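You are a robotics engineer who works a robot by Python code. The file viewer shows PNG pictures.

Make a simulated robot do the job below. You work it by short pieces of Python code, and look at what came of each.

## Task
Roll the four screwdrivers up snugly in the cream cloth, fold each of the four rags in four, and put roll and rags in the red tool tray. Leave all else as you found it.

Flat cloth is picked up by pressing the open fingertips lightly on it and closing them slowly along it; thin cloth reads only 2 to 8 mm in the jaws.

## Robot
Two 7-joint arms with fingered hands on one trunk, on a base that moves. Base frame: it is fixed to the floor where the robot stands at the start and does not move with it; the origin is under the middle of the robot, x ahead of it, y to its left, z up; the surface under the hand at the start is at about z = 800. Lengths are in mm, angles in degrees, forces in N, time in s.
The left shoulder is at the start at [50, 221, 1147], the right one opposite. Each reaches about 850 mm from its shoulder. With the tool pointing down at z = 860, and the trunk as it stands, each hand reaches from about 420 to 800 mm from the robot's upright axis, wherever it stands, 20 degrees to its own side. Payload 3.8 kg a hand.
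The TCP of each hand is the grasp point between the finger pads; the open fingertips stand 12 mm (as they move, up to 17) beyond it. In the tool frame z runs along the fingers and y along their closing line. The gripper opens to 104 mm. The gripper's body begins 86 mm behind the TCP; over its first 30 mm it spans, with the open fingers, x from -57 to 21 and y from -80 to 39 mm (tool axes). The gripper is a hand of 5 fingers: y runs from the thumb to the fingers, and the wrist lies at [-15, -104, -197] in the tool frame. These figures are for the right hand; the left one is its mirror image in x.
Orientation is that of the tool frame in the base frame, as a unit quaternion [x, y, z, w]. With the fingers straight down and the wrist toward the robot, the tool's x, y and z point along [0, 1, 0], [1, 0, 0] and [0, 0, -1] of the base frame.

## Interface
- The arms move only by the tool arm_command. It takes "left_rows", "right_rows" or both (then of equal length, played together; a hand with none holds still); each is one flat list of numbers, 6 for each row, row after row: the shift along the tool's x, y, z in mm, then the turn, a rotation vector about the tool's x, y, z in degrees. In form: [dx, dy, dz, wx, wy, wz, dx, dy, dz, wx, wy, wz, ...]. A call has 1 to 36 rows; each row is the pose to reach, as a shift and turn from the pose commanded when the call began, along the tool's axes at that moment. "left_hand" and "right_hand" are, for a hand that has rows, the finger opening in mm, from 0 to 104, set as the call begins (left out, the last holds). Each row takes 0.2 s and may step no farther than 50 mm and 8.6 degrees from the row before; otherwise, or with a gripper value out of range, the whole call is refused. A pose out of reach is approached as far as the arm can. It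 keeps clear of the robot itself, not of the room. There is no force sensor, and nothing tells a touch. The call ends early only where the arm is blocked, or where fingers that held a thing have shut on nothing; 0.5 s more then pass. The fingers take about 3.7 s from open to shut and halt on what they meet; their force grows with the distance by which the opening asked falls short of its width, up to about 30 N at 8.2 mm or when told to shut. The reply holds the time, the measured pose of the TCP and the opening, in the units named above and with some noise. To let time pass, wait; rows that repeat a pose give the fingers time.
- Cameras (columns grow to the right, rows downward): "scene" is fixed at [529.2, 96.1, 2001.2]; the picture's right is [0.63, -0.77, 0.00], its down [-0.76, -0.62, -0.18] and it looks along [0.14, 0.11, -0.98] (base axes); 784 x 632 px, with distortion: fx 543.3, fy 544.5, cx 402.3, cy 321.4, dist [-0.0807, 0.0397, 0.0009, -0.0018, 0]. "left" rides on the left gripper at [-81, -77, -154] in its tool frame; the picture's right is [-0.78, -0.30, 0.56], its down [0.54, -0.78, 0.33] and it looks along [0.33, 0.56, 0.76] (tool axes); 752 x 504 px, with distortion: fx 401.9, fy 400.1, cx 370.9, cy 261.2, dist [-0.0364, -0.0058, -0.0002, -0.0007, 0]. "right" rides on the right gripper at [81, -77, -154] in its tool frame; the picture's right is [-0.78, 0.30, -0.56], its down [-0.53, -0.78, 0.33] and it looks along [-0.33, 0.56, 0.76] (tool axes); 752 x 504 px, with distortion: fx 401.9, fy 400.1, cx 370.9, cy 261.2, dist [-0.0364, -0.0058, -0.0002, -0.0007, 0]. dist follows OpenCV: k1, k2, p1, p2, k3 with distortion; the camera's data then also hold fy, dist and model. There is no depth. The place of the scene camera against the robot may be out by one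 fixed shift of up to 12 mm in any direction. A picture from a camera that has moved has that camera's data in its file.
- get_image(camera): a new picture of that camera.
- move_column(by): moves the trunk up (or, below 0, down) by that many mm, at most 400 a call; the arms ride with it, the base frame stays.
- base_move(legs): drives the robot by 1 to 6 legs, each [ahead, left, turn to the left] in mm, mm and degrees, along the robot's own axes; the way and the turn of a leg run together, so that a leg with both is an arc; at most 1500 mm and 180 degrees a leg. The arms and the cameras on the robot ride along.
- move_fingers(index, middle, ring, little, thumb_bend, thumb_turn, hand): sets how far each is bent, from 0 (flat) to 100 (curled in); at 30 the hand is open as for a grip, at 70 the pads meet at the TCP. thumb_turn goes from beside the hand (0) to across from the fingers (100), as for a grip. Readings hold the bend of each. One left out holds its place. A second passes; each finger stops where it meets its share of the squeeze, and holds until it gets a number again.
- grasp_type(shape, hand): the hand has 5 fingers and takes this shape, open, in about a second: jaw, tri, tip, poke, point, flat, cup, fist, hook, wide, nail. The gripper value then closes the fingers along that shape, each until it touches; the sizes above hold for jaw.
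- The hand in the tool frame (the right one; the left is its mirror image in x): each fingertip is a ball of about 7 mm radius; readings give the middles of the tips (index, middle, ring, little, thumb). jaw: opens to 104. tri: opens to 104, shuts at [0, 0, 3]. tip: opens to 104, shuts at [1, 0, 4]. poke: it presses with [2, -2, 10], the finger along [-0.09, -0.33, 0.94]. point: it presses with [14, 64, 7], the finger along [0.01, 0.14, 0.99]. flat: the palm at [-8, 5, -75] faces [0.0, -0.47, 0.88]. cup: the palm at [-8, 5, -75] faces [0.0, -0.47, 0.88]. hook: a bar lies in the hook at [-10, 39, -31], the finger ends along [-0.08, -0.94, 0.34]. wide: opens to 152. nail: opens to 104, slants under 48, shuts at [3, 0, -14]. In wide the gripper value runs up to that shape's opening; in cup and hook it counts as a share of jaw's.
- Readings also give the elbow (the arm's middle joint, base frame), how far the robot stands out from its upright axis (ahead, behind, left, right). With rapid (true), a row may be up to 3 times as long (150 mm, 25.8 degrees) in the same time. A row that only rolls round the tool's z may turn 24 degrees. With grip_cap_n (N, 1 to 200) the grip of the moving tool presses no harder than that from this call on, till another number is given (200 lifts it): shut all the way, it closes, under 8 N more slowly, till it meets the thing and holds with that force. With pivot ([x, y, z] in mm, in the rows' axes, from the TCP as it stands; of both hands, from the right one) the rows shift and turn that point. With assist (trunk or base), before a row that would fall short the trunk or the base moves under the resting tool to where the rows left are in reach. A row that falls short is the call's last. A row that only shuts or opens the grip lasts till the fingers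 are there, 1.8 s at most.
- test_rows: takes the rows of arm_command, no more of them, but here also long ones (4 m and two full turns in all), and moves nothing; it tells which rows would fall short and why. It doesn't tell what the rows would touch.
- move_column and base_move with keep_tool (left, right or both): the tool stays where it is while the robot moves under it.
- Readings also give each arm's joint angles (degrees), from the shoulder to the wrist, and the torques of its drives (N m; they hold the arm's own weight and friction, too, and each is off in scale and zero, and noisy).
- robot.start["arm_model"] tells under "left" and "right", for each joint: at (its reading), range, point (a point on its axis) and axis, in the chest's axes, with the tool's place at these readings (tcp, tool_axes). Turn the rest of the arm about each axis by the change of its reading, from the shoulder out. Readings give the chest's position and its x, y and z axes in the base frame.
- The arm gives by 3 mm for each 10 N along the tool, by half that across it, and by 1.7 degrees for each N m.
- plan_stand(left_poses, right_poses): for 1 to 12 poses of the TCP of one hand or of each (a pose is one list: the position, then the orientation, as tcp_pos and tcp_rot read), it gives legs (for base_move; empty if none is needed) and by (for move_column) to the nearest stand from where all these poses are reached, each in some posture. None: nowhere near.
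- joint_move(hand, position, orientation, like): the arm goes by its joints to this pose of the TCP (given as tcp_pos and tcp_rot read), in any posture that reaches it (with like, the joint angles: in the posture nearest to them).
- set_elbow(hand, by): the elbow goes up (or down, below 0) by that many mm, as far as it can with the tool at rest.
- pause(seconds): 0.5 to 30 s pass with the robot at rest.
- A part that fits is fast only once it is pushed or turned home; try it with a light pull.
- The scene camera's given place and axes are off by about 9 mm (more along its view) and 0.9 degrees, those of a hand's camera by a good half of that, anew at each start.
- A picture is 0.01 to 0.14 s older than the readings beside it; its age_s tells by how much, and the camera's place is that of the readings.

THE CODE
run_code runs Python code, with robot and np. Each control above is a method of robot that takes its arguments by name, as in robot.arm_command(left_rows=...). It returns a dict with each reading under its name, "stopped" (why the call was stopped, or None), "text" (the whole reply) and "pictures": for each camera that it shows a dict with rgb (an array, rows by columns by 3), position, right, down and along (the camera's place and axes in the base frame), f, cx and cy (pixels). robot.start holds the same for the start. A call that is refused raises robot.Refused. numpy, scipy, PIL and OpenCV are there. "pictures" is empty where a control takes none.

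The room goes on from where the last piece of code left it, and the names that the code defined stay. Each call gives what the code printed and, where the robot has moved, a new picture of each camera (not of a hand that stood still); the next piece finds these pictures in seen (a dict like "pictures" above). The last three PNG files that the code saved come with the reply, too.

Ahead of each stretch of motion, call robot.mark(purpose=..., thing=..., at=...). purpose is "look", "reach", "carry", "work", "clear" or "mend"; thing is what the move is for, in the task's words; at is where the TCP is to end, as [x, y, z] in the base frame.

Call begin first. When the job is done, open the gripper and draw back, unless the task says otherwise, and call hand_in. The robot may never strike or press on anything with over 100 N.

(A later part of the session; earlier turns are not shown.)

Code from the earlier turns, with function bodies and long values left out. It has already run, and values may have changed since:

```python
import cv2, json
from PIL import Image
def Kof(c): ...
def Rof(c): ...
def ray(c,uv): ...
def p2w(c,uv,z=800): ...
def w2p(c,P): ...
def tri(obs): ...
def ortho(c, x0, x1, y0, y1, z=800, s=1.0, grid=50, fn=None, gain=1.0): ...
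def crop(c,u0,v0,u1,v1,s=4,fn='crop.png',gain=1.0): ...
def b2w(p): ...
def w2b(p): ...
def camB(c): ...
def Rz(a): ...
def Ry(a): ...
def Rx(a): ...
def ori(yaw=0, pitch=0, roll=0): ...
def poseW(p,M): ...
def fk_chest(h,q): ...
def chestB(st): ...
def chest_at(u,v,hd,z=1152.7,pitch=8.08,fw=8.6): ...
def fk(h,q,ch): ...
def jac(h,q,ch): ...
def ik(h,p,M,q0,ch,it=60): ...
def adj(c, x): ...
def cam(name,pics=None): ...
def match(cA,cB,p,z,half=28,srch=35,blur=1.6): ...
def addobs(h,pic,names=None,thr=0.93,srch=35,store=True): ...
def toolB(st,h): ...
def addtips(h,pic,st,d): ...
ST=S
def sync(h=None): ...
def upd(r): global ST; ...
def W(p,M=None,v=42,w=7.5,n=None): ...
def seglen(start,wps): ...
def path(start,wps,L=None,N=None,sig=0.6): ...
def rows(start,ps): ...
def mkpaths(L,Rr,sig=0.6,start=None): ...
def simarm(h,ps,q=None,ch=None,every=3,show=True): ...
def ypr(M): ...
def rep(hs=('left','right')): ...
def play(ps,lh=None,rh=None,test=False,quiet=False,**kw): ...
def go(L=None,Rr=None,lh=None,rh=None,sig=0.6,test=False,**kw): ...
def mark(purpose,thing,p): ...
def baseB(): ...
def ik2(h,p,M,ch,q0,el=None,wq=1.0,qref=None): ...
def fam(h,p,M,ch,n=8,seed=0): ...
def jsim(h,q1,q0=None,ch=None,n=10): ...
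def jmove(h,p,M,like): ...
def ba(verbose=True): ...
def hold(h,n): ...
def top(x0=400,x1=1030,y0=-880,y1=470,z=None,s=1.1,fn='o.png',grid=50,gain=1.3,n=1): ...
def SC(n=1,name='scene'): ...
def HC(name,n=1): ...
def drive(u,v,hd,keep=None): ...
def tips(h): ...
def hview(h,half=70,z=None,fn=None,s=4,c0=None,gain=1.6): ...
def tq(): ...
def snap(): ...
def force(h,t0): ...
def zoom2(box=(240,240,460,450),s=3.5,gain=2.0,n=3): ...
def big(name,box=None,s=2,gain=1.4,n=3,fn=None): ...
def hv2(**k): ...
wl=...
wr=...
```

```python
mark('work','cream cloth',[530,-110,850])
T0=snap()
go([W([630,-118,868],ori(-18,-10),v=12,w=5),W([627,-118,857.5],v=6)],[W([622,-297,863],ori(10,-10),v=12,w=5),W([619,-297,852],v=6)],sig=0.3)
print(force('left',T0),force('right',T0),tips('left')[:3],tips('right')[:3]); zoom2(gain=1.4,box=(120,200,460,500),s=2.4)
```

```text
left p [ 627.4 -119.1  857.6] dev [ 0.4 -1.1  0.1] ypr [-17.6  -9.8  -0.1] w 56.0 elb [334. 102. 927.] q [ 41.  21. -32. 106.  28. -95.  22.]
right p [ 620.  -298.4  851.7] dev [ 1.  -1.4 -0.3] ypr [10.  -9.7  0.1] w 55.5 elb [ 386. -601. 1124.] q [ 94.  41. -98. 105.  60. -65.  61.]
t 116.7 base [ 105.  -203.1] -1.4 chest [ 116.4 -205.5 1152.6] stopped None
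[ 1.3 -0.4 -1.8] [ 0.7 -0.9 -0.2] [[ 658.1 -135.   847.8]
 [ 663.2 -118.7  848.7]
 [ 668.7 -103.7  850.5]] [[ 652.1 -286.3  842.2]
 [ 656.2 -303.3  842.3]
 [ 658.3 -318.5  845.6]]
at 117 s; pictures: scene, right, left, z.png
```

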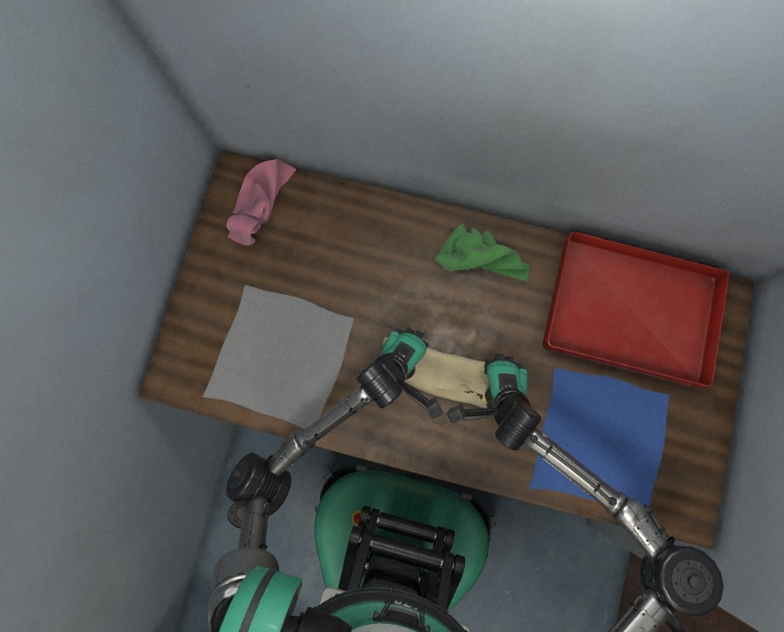

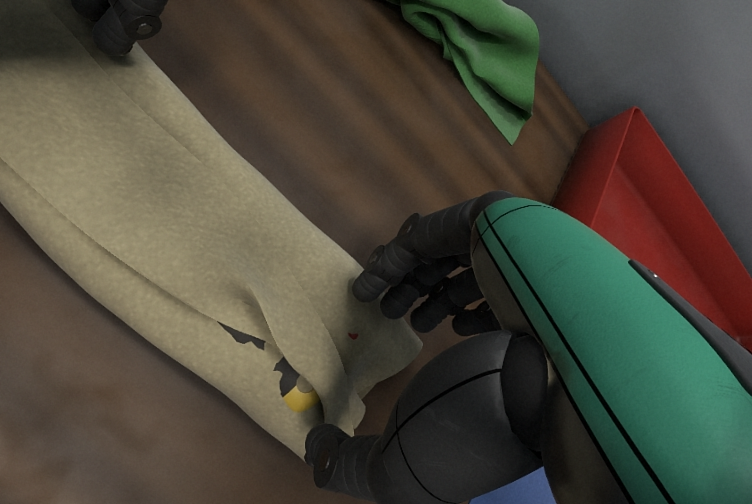

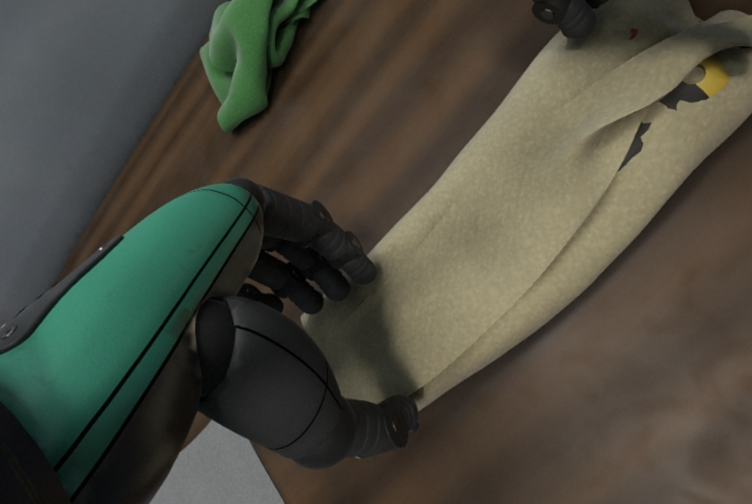

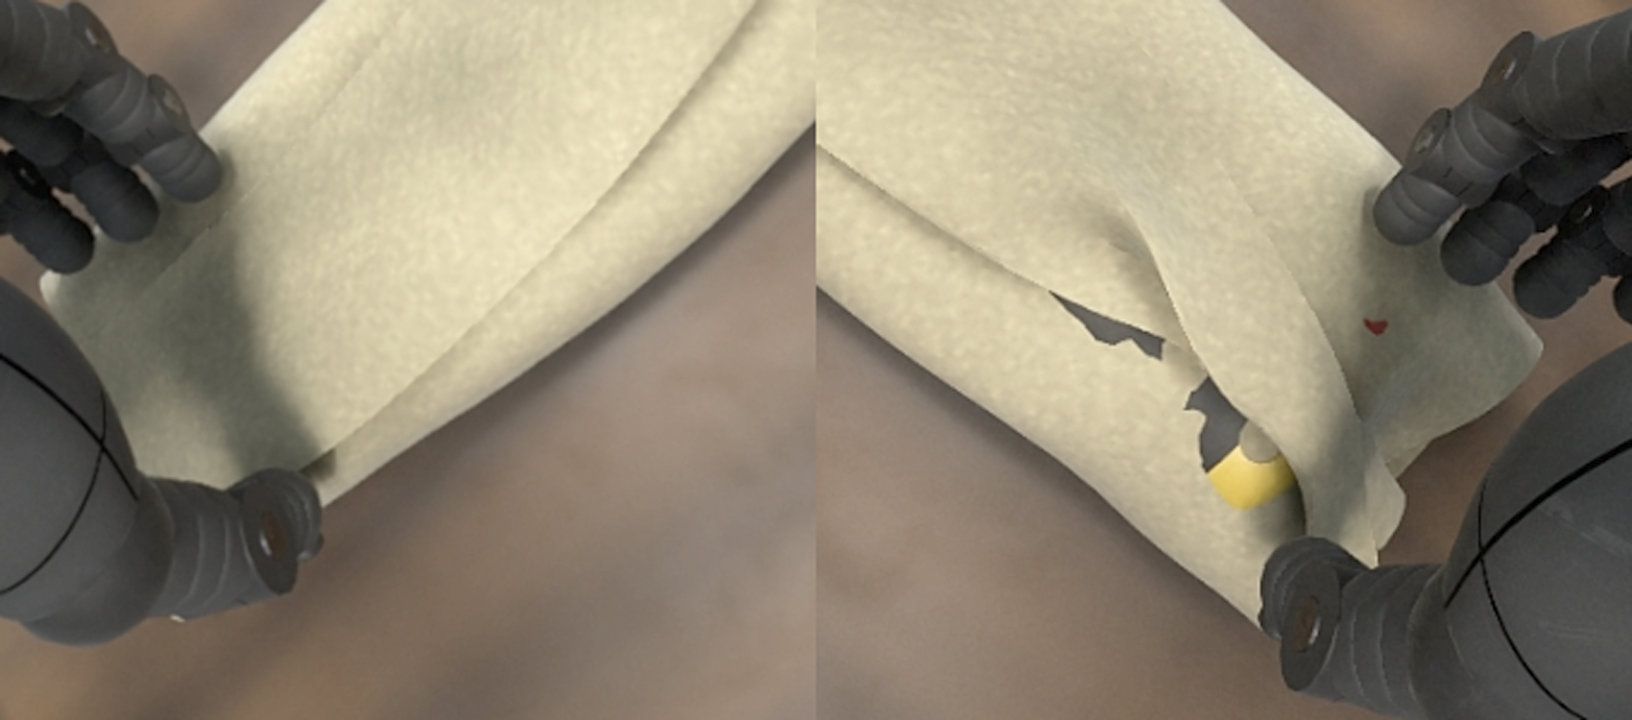

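```python
go([W([622,-118,854],n=1),W([585,-116,854],v=9)],[W([612,-297,848.5],n=1),W([575,-297,848.5],v=9)],sig=0.2)
print(force('left',T0),force('right',T0)); zoom2(gain=1.4,box=(120,160,460,460),s=2.4); top(480,860,-420,-20,z=820,s=2,grid=25)
```

```text
left p [ 585.1 -116.4  854.6] dev [ 0.1 -0.4  0.6] ypr [-17.9  -9.9   0.1] w 56.0 elb [309. 117. 916.] q [ 35.  24. -32. 115.  27. -97.  24.]
right p [ 575.6 -297.5  847.9] dev [ 0.6 -0.5 -0.6] ypr [10.  -9.7  0.1] w 55.5 elb [ 373. -618. 1125.] q [  94.   45. -100.  115.   56.  -67.   68.]
t 118.9 base [ 105.  -203.1] -1.4 chest [ 116.5 -205.6 1152.4] stopped None
[ 0.9 -0.3 -0.4] [ 0.8 -0.6  0.7]
at 119 s; pictures: scene, right, left, z.png, o.png
```

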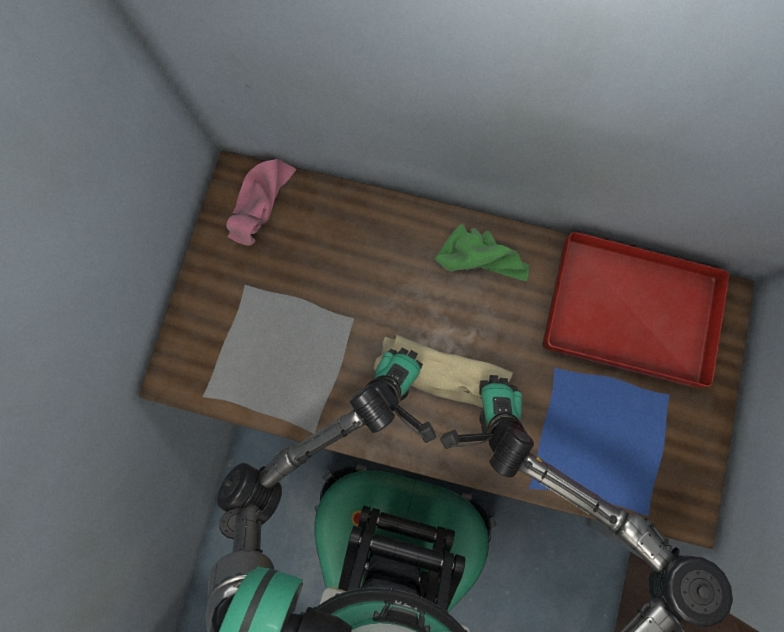

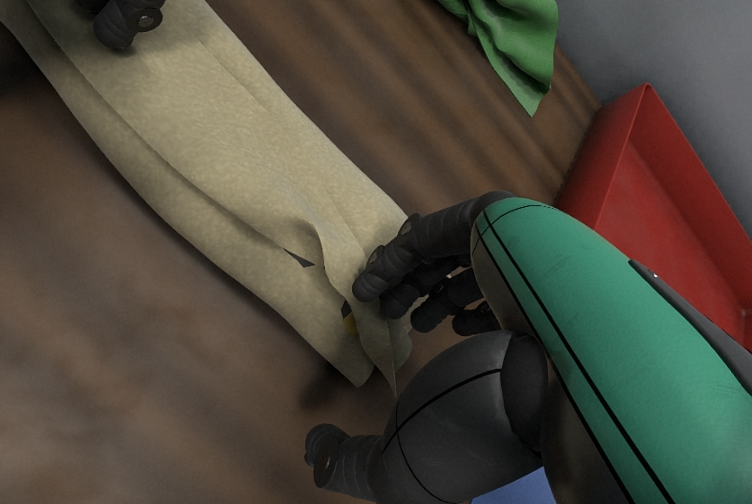

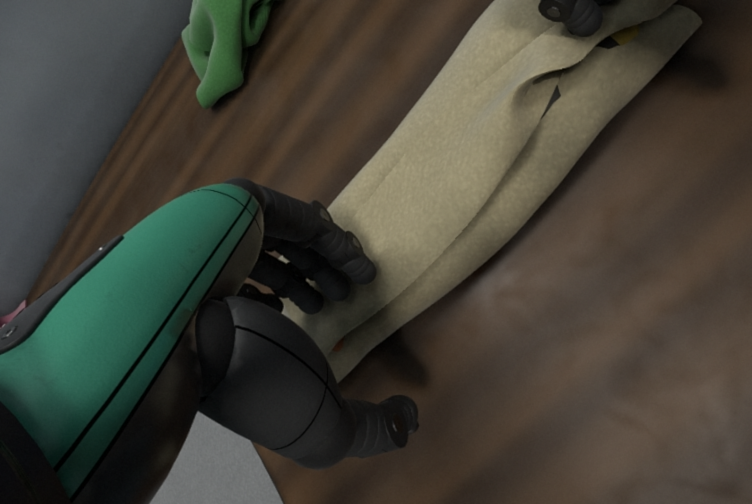

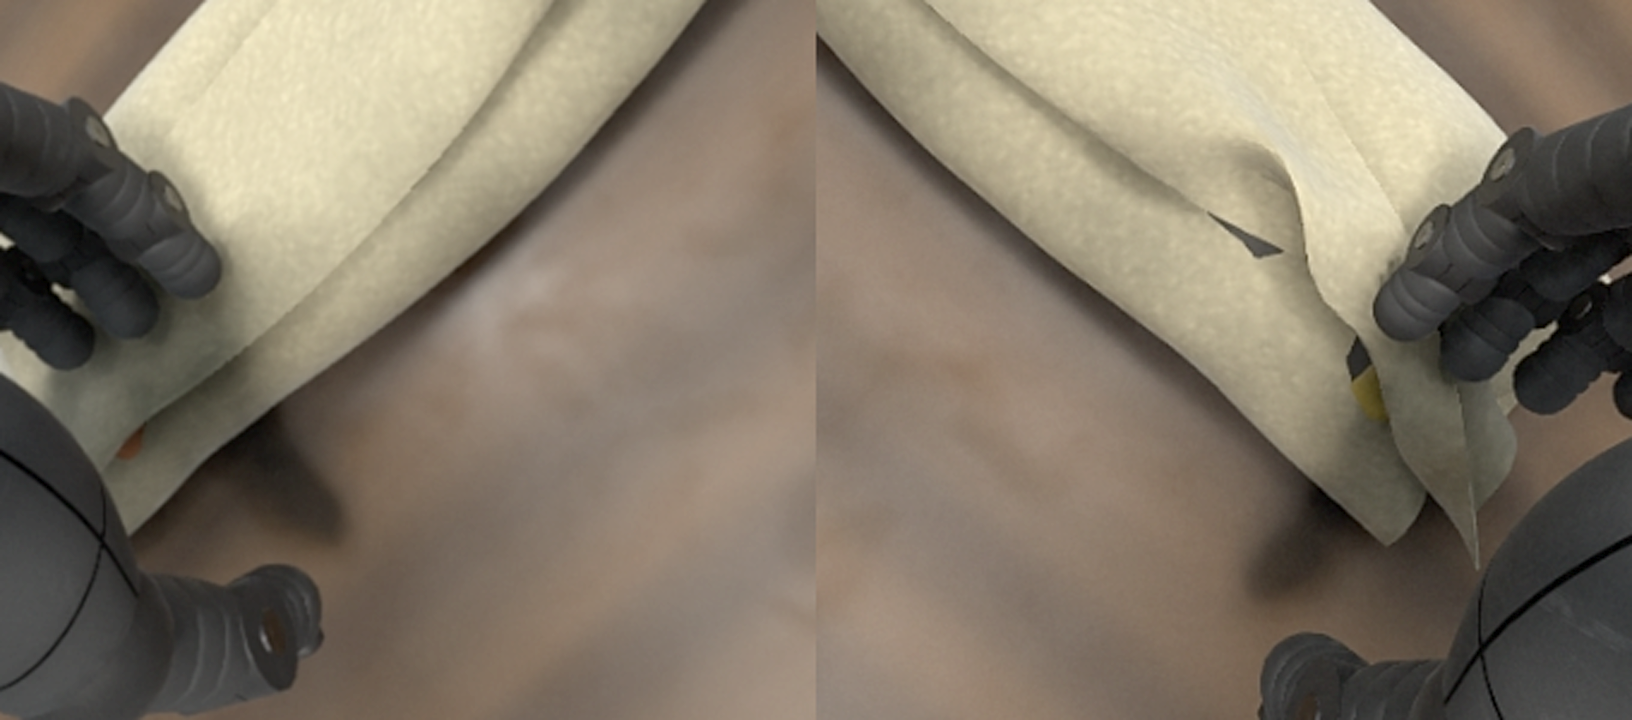

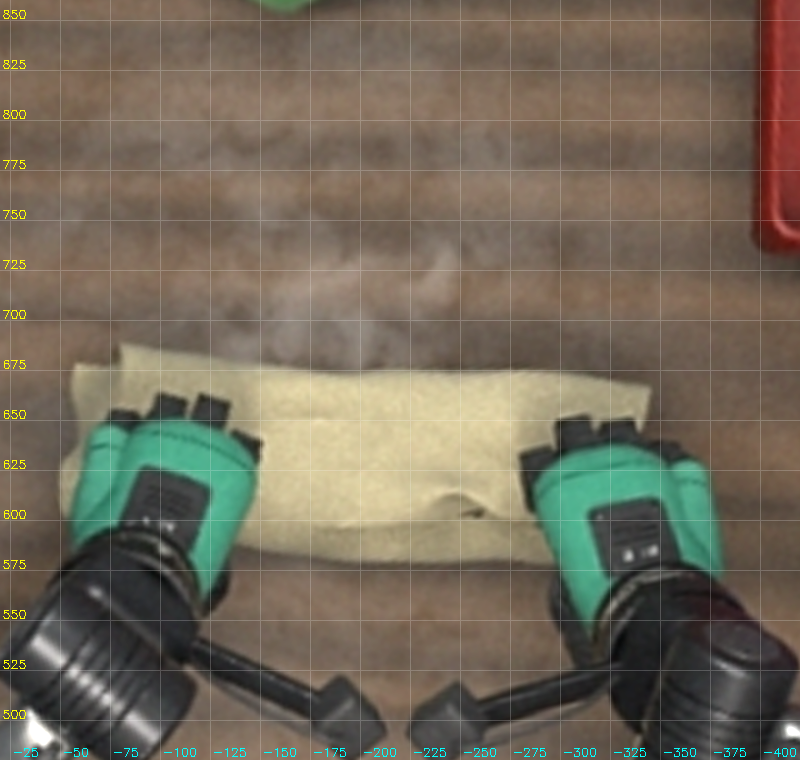

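```python
mark('mend','cream cloth',[610,-118,849])
go([W([610,-118,858],v=12),W([610,-118,849.5],v=5)],[W([585,-297,851],v=12),W([585,-297,843.5],v=5)],sig=0.2)
print(force('left',T0),force('right',T0),tips('left')[:3],tips('right')[:3]); zoom2(gain=1.4,box=(120,160,460,460),s=2.4)
```

```text
left p [ 610.  -118.4  850. ] dev [ 0.  -0.4  0.5] ypr [-17.9  -9.9   0.1] w 56.0 elb [322. 109. 920.] q [ 38.  23. -32. 109.  27. -95.  22.]
right p [ 585.7 -297.9  843.6] dev [ 0.7 -0.9  0.1] ypr [ 9.9 -9.8  0.1] w 55.5 elb [ 376. -614. 1122.] q [  93.   44. -100.  113.   56.  -66.   67.]
t 120.2 base [ 105.  -203.1] -1.4 chest [ 116.4 -205.5 1152.4] stopped None
[ 0.6 -0.1 -0.5] [ 0.8 -1.   1.8] [[ 640.6 -134.5  840.2]
 [ 645.8 -118.3  841.1]
 [ 651.4 -103.3  843. ]] [[ 617.9 -285.9  834.1]
 [ 621.9 -302.9  834.1]
 [ 624.  -318.1  837.5]]
at 120 s; pictures: scene, right, left, z.png
```

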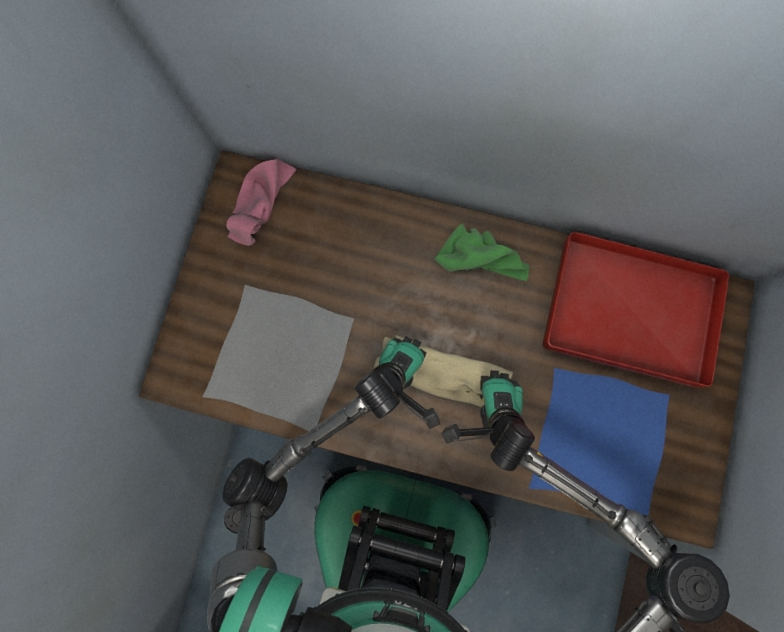

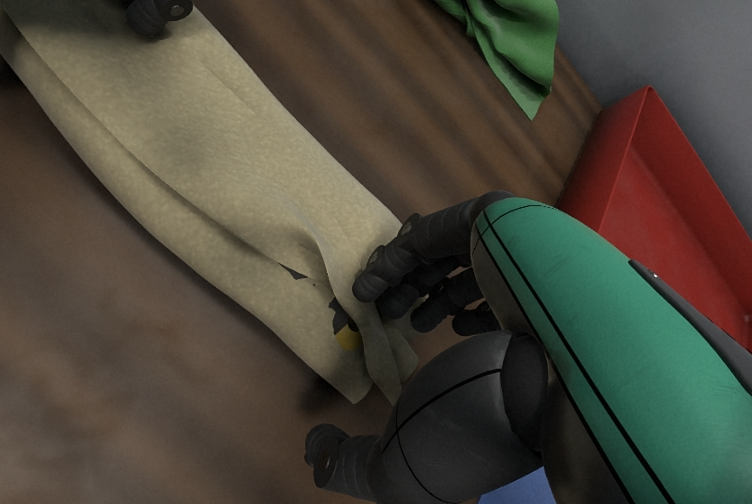

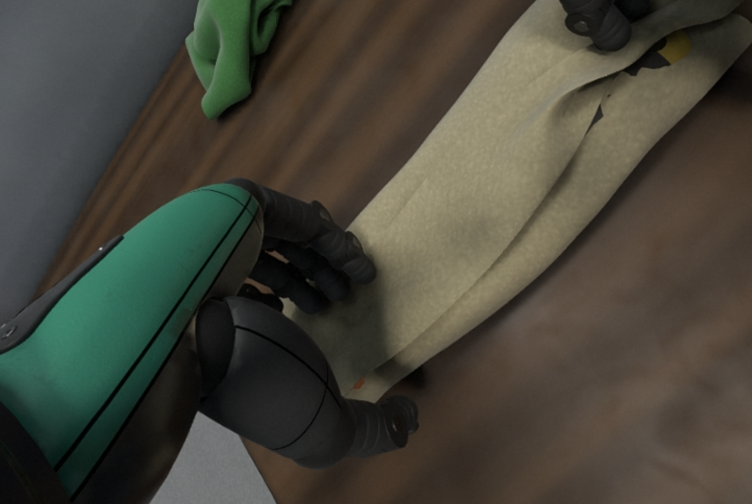

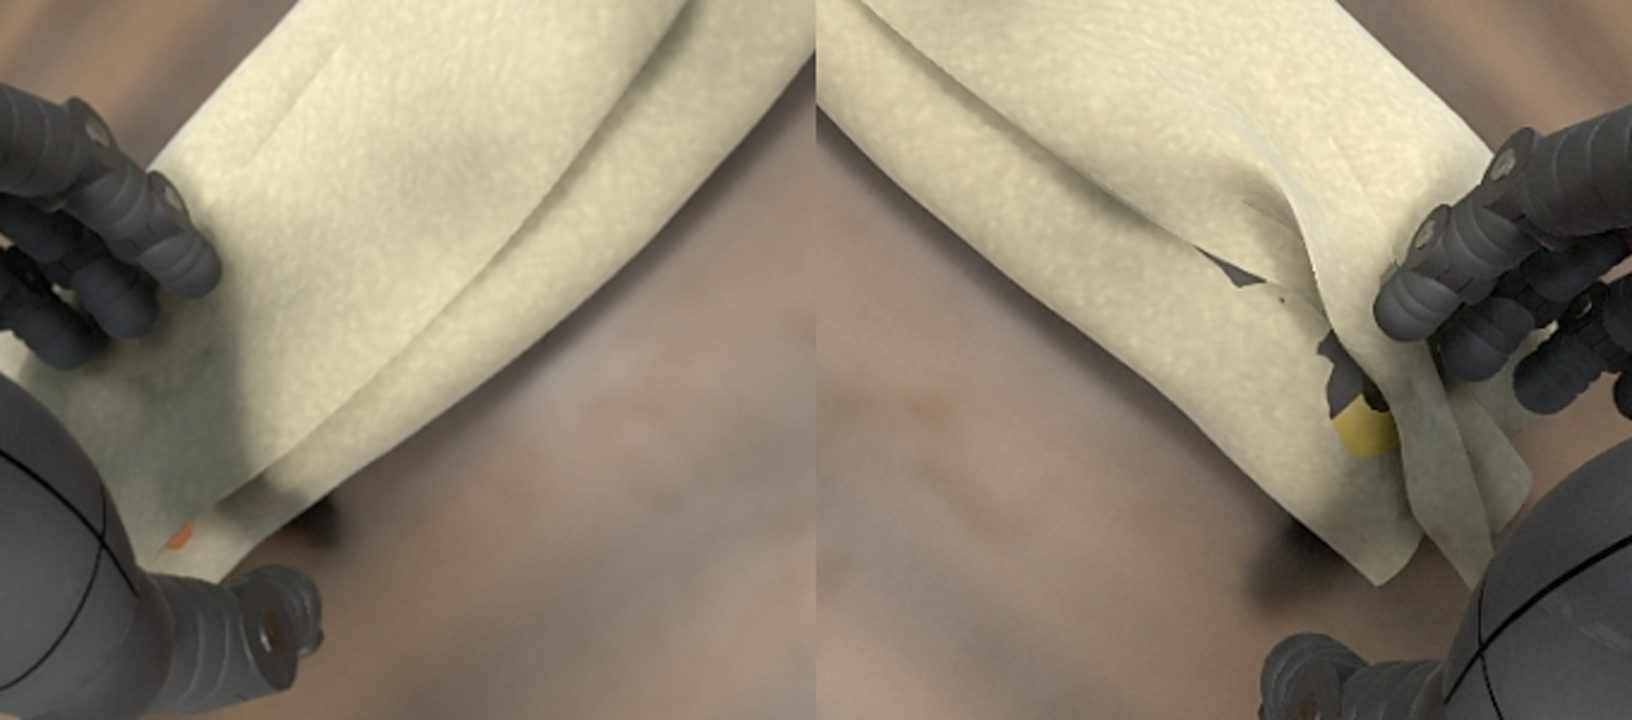

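```python
mark('work','cream cloth',[545,-112,828])
go([W([580,-116,848],v=9),W([565,-114,844],v=9),W([553,-113,835],v=9)],[W([565,-297,843],v=9),W([550,-297,838],v=9),W([539,-297,829],v=9)],sig=0.3)
print(force('left',T0),force('right',T0)); zoom2(gain=1.4,box=(120,100,460,400),s=2.4); top(480,860,-420,-20,z=820,s=2,grid=25)
```

```text
left p [ 556.  -114.1  846. ] dev [ 3.  -1.1 11. ] ypr [-17.7  -7.7   0.3] w 56.0 elb [282. 132. 907.] q [ 29.  27. -31. 122.  25. -95.  27.]
right p [ 537.9 -297.1  832.2] dev [-1.1 -0.1  3.2] ypr [10.  -9.2  0.1] w 54.0 elb [ 364. -626. 1118.] q [  92.   47. -102.  122.   50.  -68.   74.]
t 122.3 base [ 105.  -203.1] -1.4 chest [ 114.4 -205.6 1152.2] stopped None
[ 8.4 -1.1 22.3] [-0.6 -0.9  8.9]
at 122 s; pictures: scene, right, left, z.png, o.png
```

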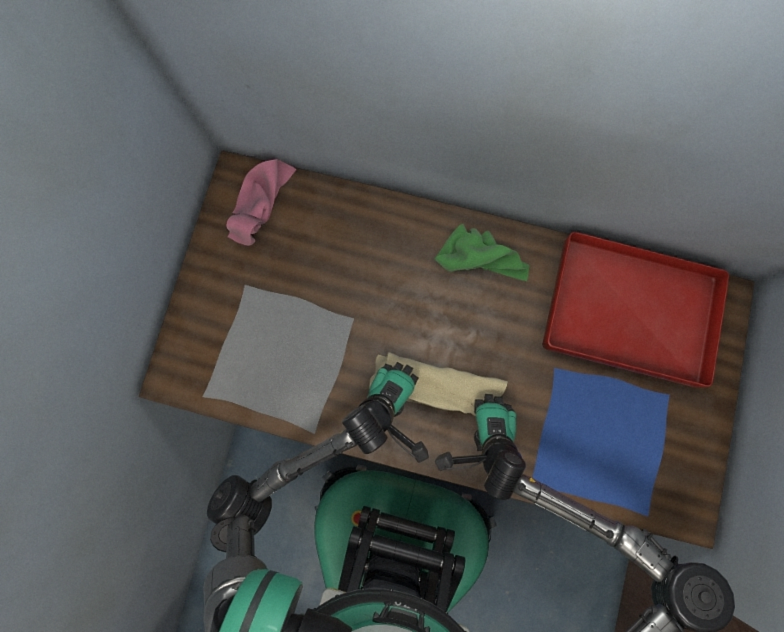

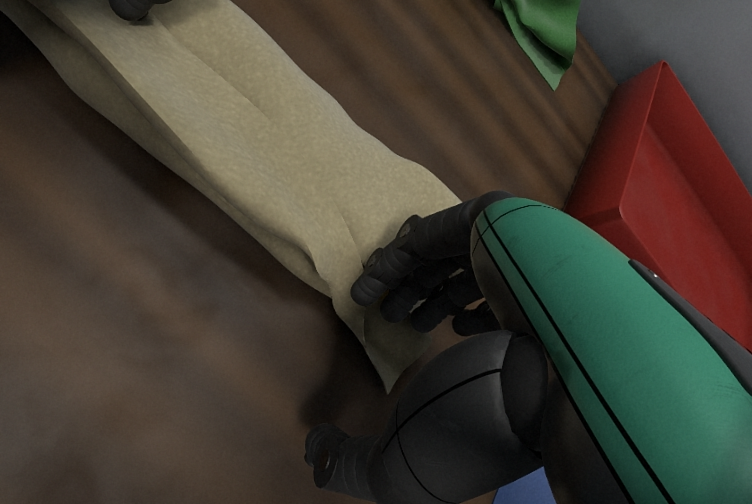

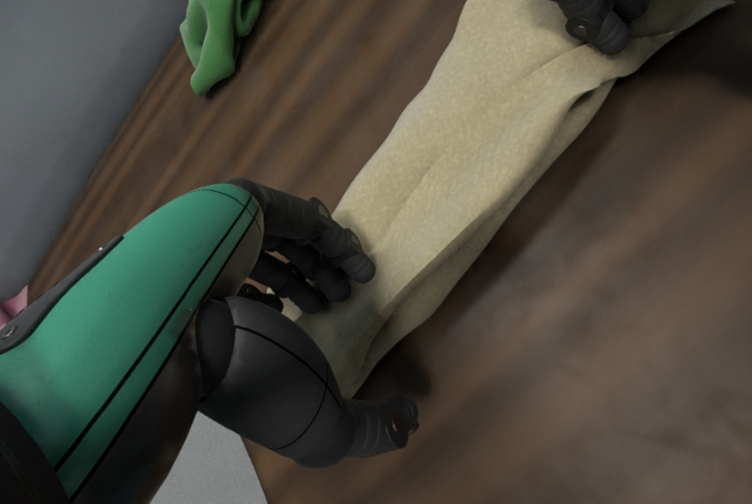

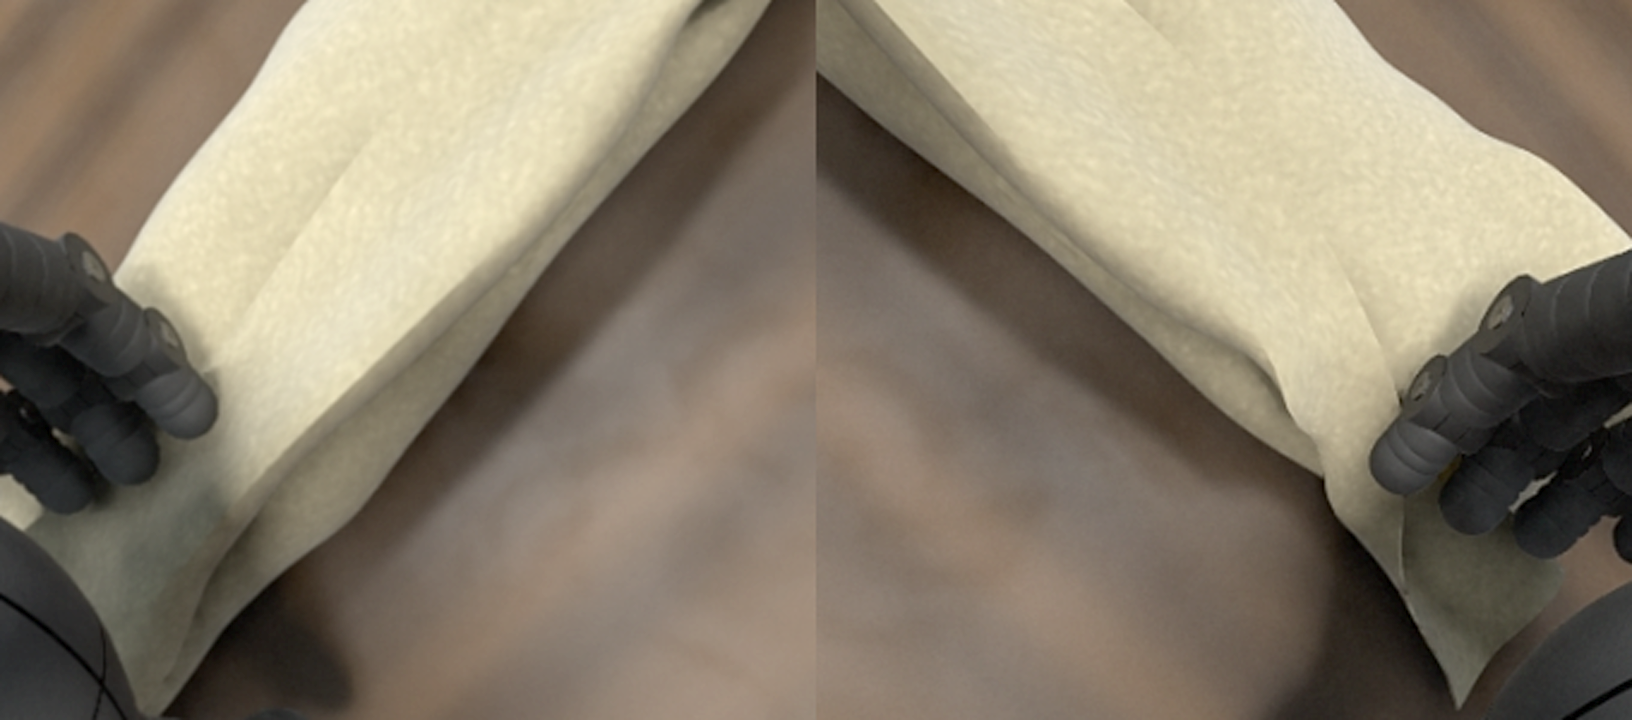

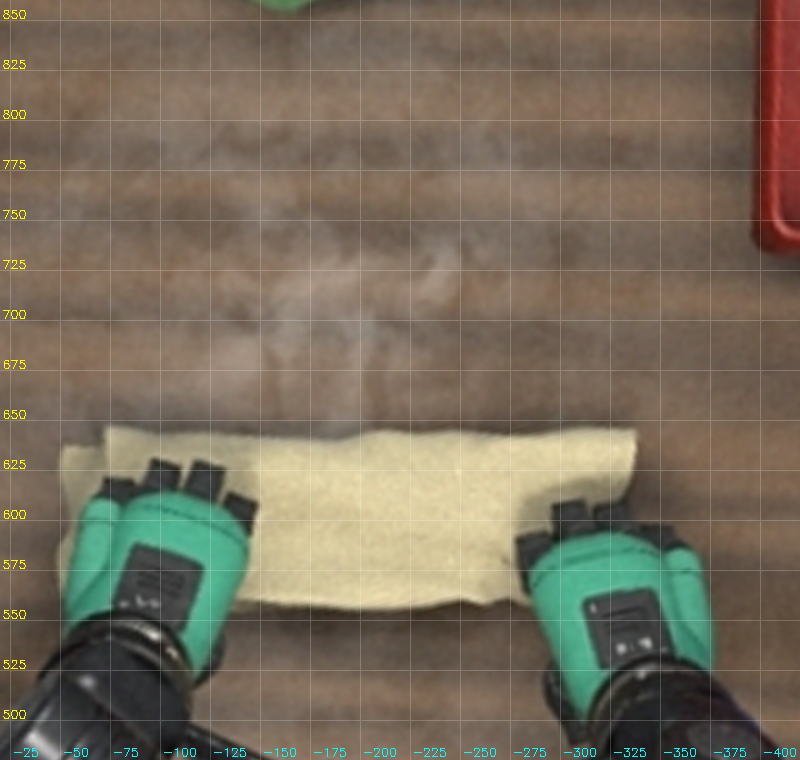

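```python
go([W([556,-114,860],v=12),W([590,-112,875],ori(-14,-5),v=15)],[W([539,-297,853],v=12),W([580,-300,870],ori(8,-5),v=15)],sig=0.4)
big('left',(250,0,752,504),s=2,gain=1.4);big('right',(0,0,502,504),s=2,gain=1.4); top(480,860,-420,-20,z=820,s=2,grid=25,n=3)
```

```text
left p [ 589.9 -112.3  875.5] dev [-0.1 -0.3  0.5] ypr [-13.8  -4.9  -0.2] w 56.2 elb [305. 122. 914.] q [ 34.  25. -30. 119.  24. -97.  28.]
right p [ 580.1 -301.4  870.1] dev [ 0.1 -1.4  0.1] ypr [ 7.8 -4.9 -0.1] w 56.0 elb [ 366. -626. 1128.] q [ 94.  47. -98. 119.  52. -69.  72.]
t 124.4 base [ 105.  -203.1] -1.4 chest [ 116.7 -205.5 1152.2] stopped None
at 124 s; pictures: scene, right, left, left.png, right.png, o.png
```

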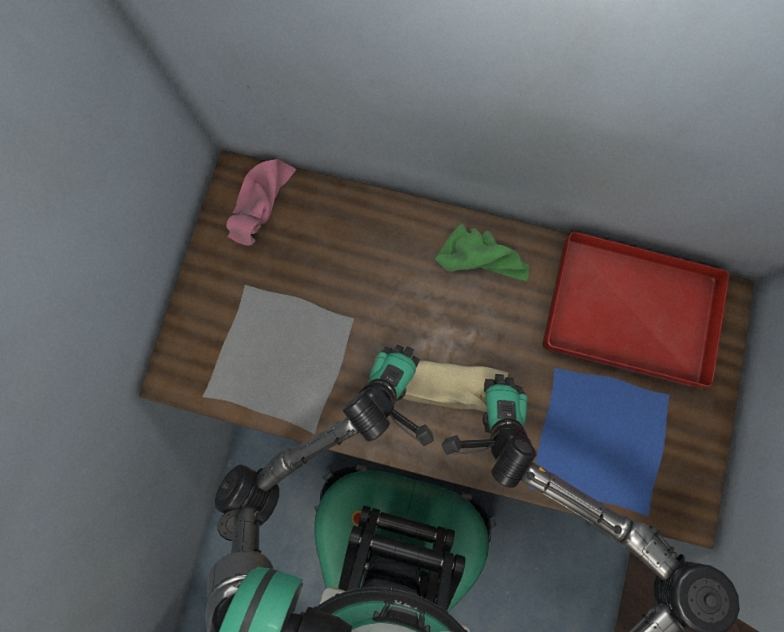

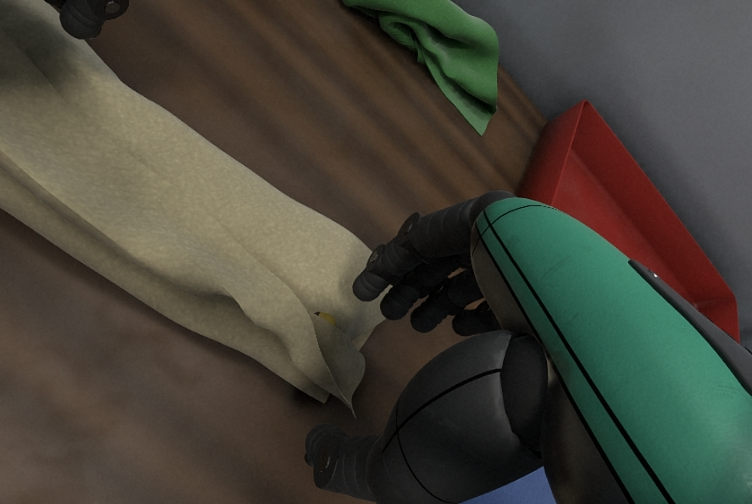

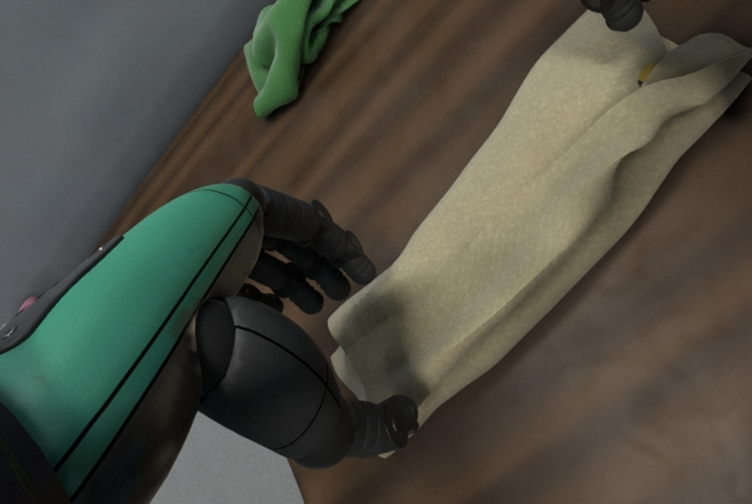

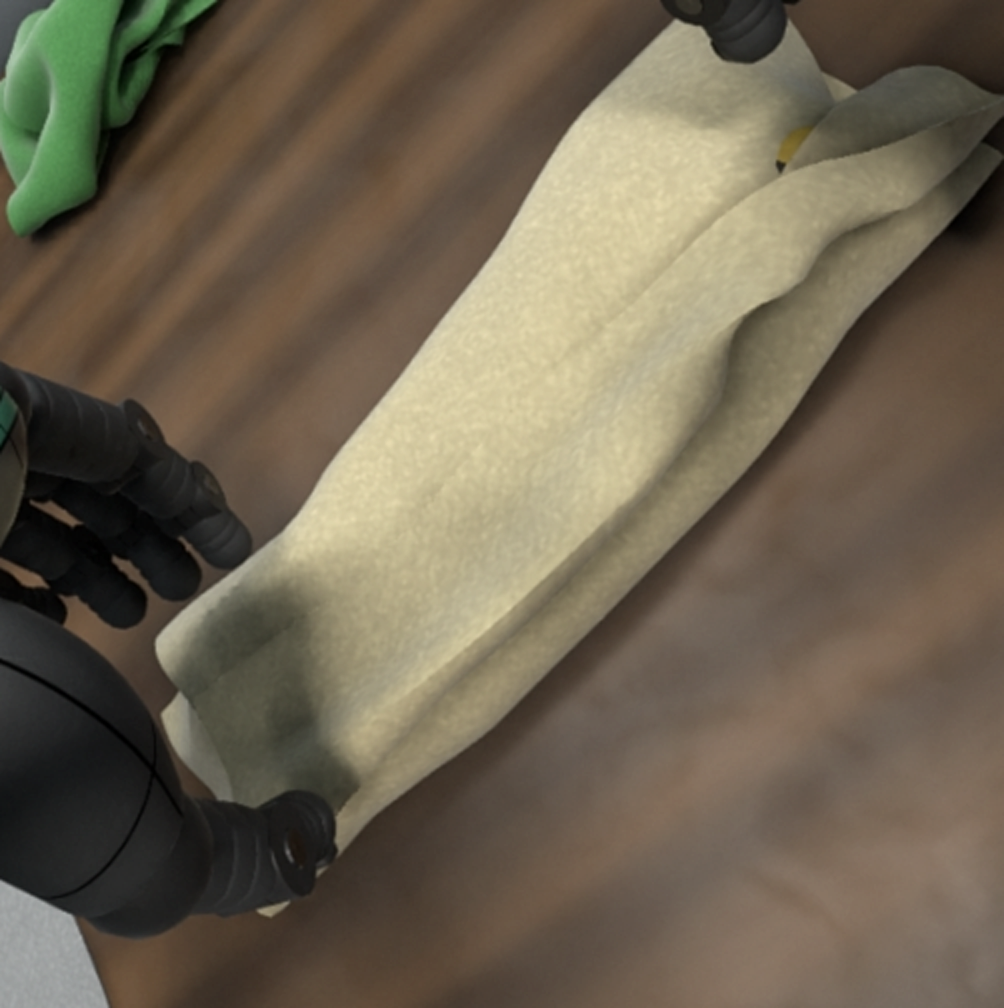

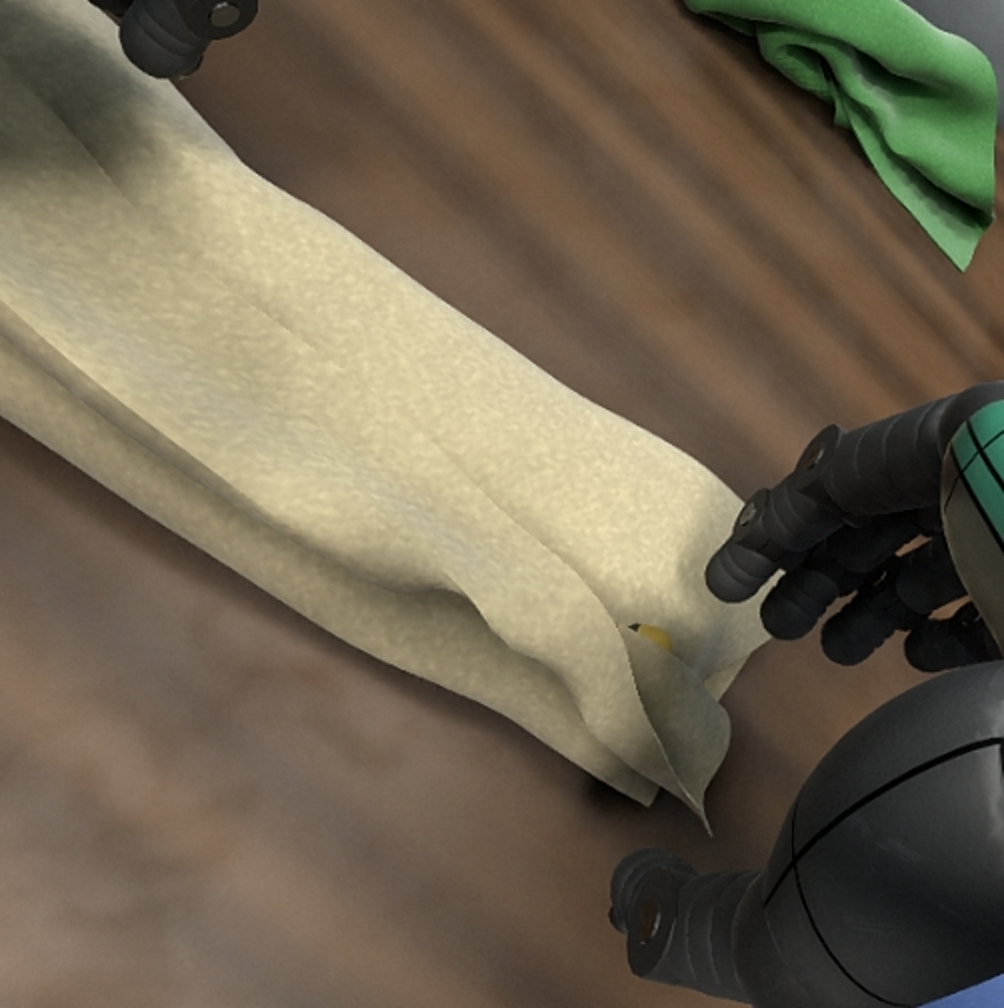

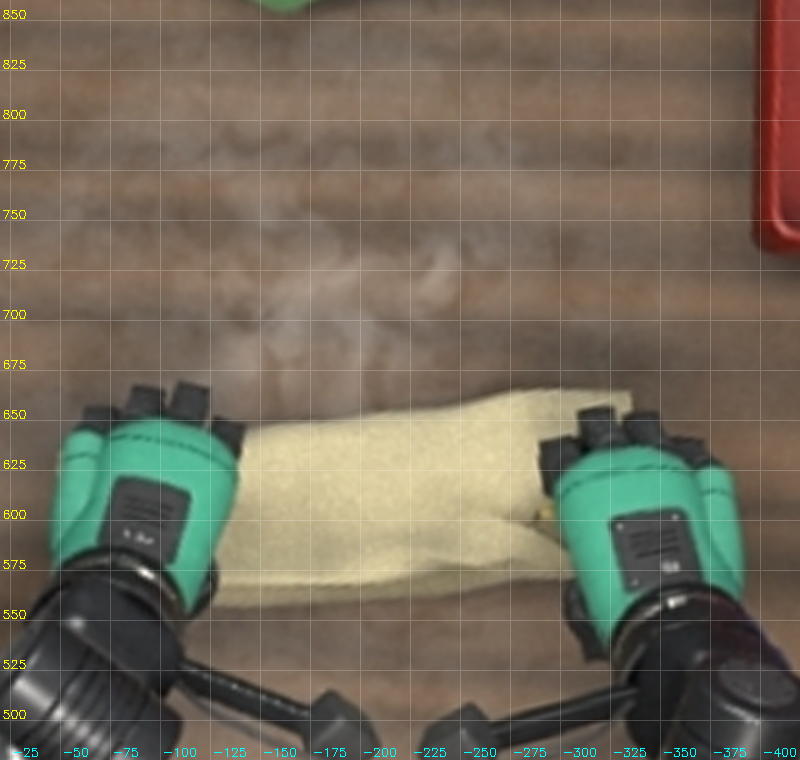

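```python
def RC(n=1):
    c=HC('right',n); c['position']=c['position']+np.array([0,0,5.5]); return c
cl_,cr_,cs_=HC('left'),RC(),HC('scene')
for nm,a,b in [('kink',(620.5,158),(226,290)),('yellow',(640,82),(315.5,313)),('corner',(751,48),(355,417)),('inner corner',(750,76),(326,402)),('green tip',(343,22),(483,135))]:
    print(nm,tri([(cl_,a),(cr_,b)]))
def sweep(cA,cB,x0,x1,y0,y1,zs,s=1.5,win=13):
    best=None
    def nrm(im):
        g=im.astype(np.float32).mean(2); g=g-cv2.GaussianBlur(g,(0,0),4); return g
    sc_=[]
    for z in zs:
        a=nrm(ortho(cA,x0,x1,y0,y1,z=z,s=s,grid=0)); b=nrm(ortho(cB,x0,x1,y0,y1,z=z,s=s,grid=0))
        f=lambda m: cv2.GaussianBlur(m,(0,0),win/2)
        sc_.append(f(a*b)/np.sqrt(f(a*a)*f(b*b)+1e-3))
    sc_=np.array(sc_); return np.array(zs)[sc_.argmax(0)],sc_.max(0)
A=ortho(cl_,530,680,-350,-40,z=835,s=4,grid=20,gain=1.4);B=ortho(cr_,530,680,-350,-40,z=835,s=4,grid=20,gain=1.4)
Image.fromarray(np.vstack([A,B])).save('o.png')
```

```text
kink (array([ 573.2, -240.1,  860. ]), [array([1.7, 1.1]), array([ 1.1, -1.6])])
yellow (array([ 602.5, -285.8,  833.5]), [array([2.8, 1.6]), array([ 1.5, -2.4])])
corner (array([ 588. , -361.8,  780.7]), [array([12.6,  2.5]), array([ 2.4, -9.4])])
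inner corner (array([ 574.6, -328.7,  805.1]), [array([3.7, 1.6]), array([ 1.4, -2.9])])
green tip (array([   7.2,  -80.9, 1351. ]), [array([-1343., -1022.]), array([-1483., -1135.])])
at 124 s; pictures: o.png
```

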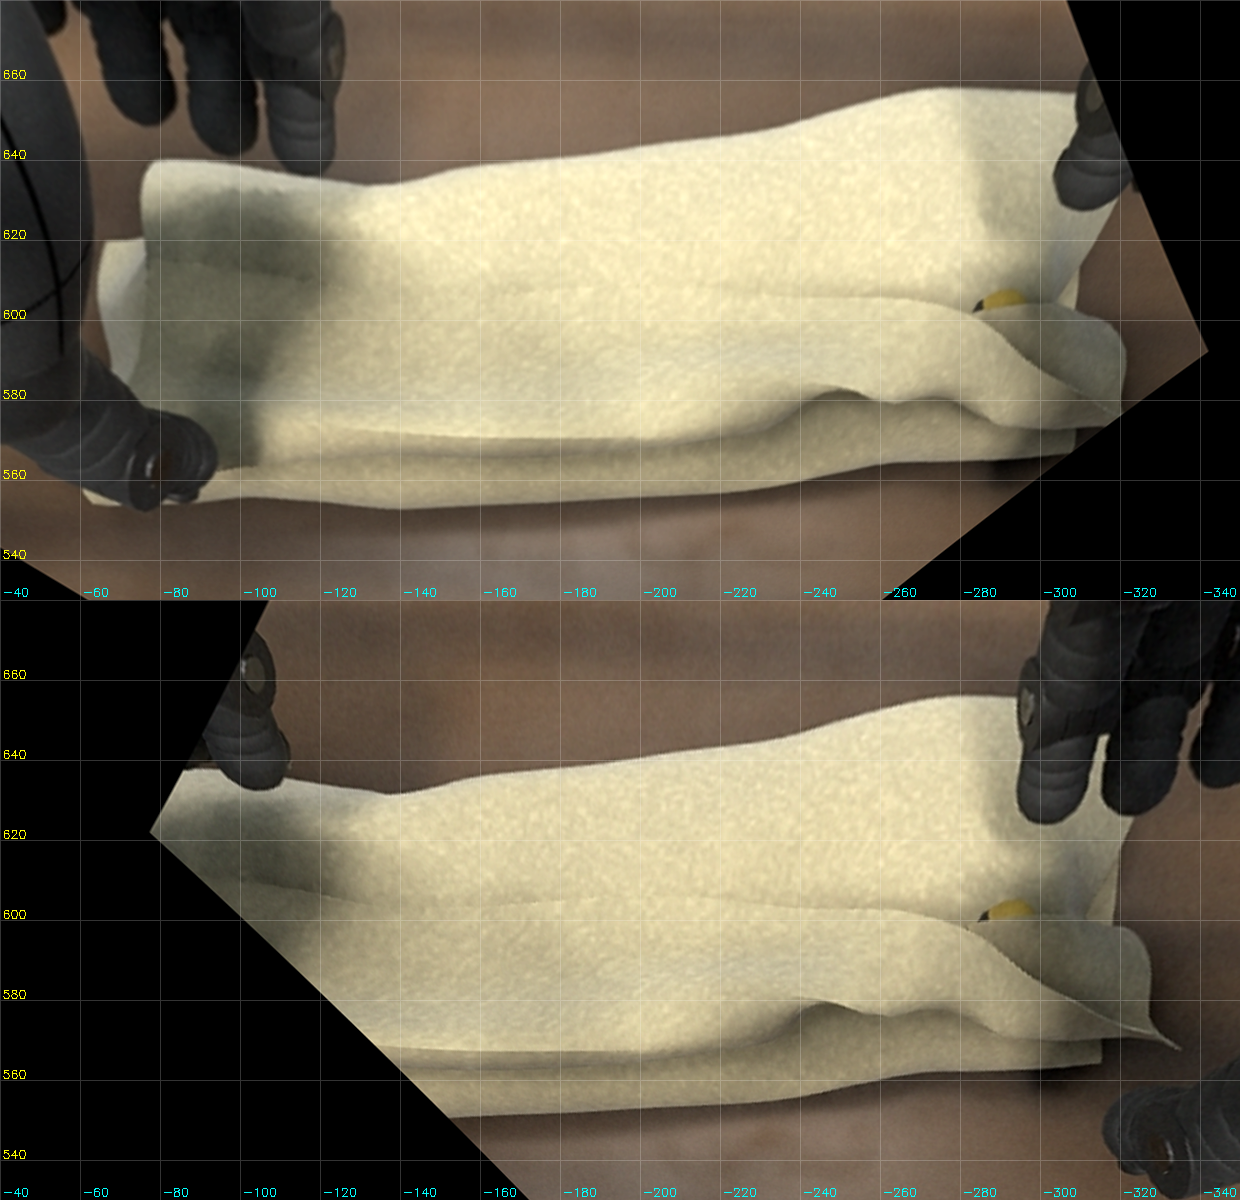

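```python
def tcp_for(tip_world,M,tip_tool): return np.array(tip_world,float)-M@np.array(tip_tool,float)
Mr=ori(0,15); th=[0,-36,3]; off=np.array([-3,0,-5.5])
def TW(p,**k): return W(tcp_for(np.array(p)+off,Mr,th),Mr,**k)
mark('mend','cream cloth',TW([565,-85,841])['p'])
go([W([570,160,885],ori(0,0),v=40)],[TW([592,-314,858],v=12,w=5),TW([590,-312,837],v=8)],sig=0.4)
big('right',(150,200,502,504),s=3,gain=1.6)
```

```text
left p [569.2 160.2 886.2] dev [-0.8  0.2  1.2] ypr [-0. -0.  0.] w 56.2 elb [169. 230. 949.] q [  1.  46.  18. 123.  44. -81.  14.]
right p [ 621.4 -312.5  844.2] dev [ 0.4 -0.5  0.5] ypr [-0.  15.2  0.3] w 56.0 elb [ 360. -626. 1097.] q [  86.   47. -103.  120.   17.  -69.   93.]
t 126.6 base [ 105.  -203.1] -1.4 chest [ 115.9 -205.7 1153.9] stopped None
at 127 s; pictures: scene, right, left, right.png
```

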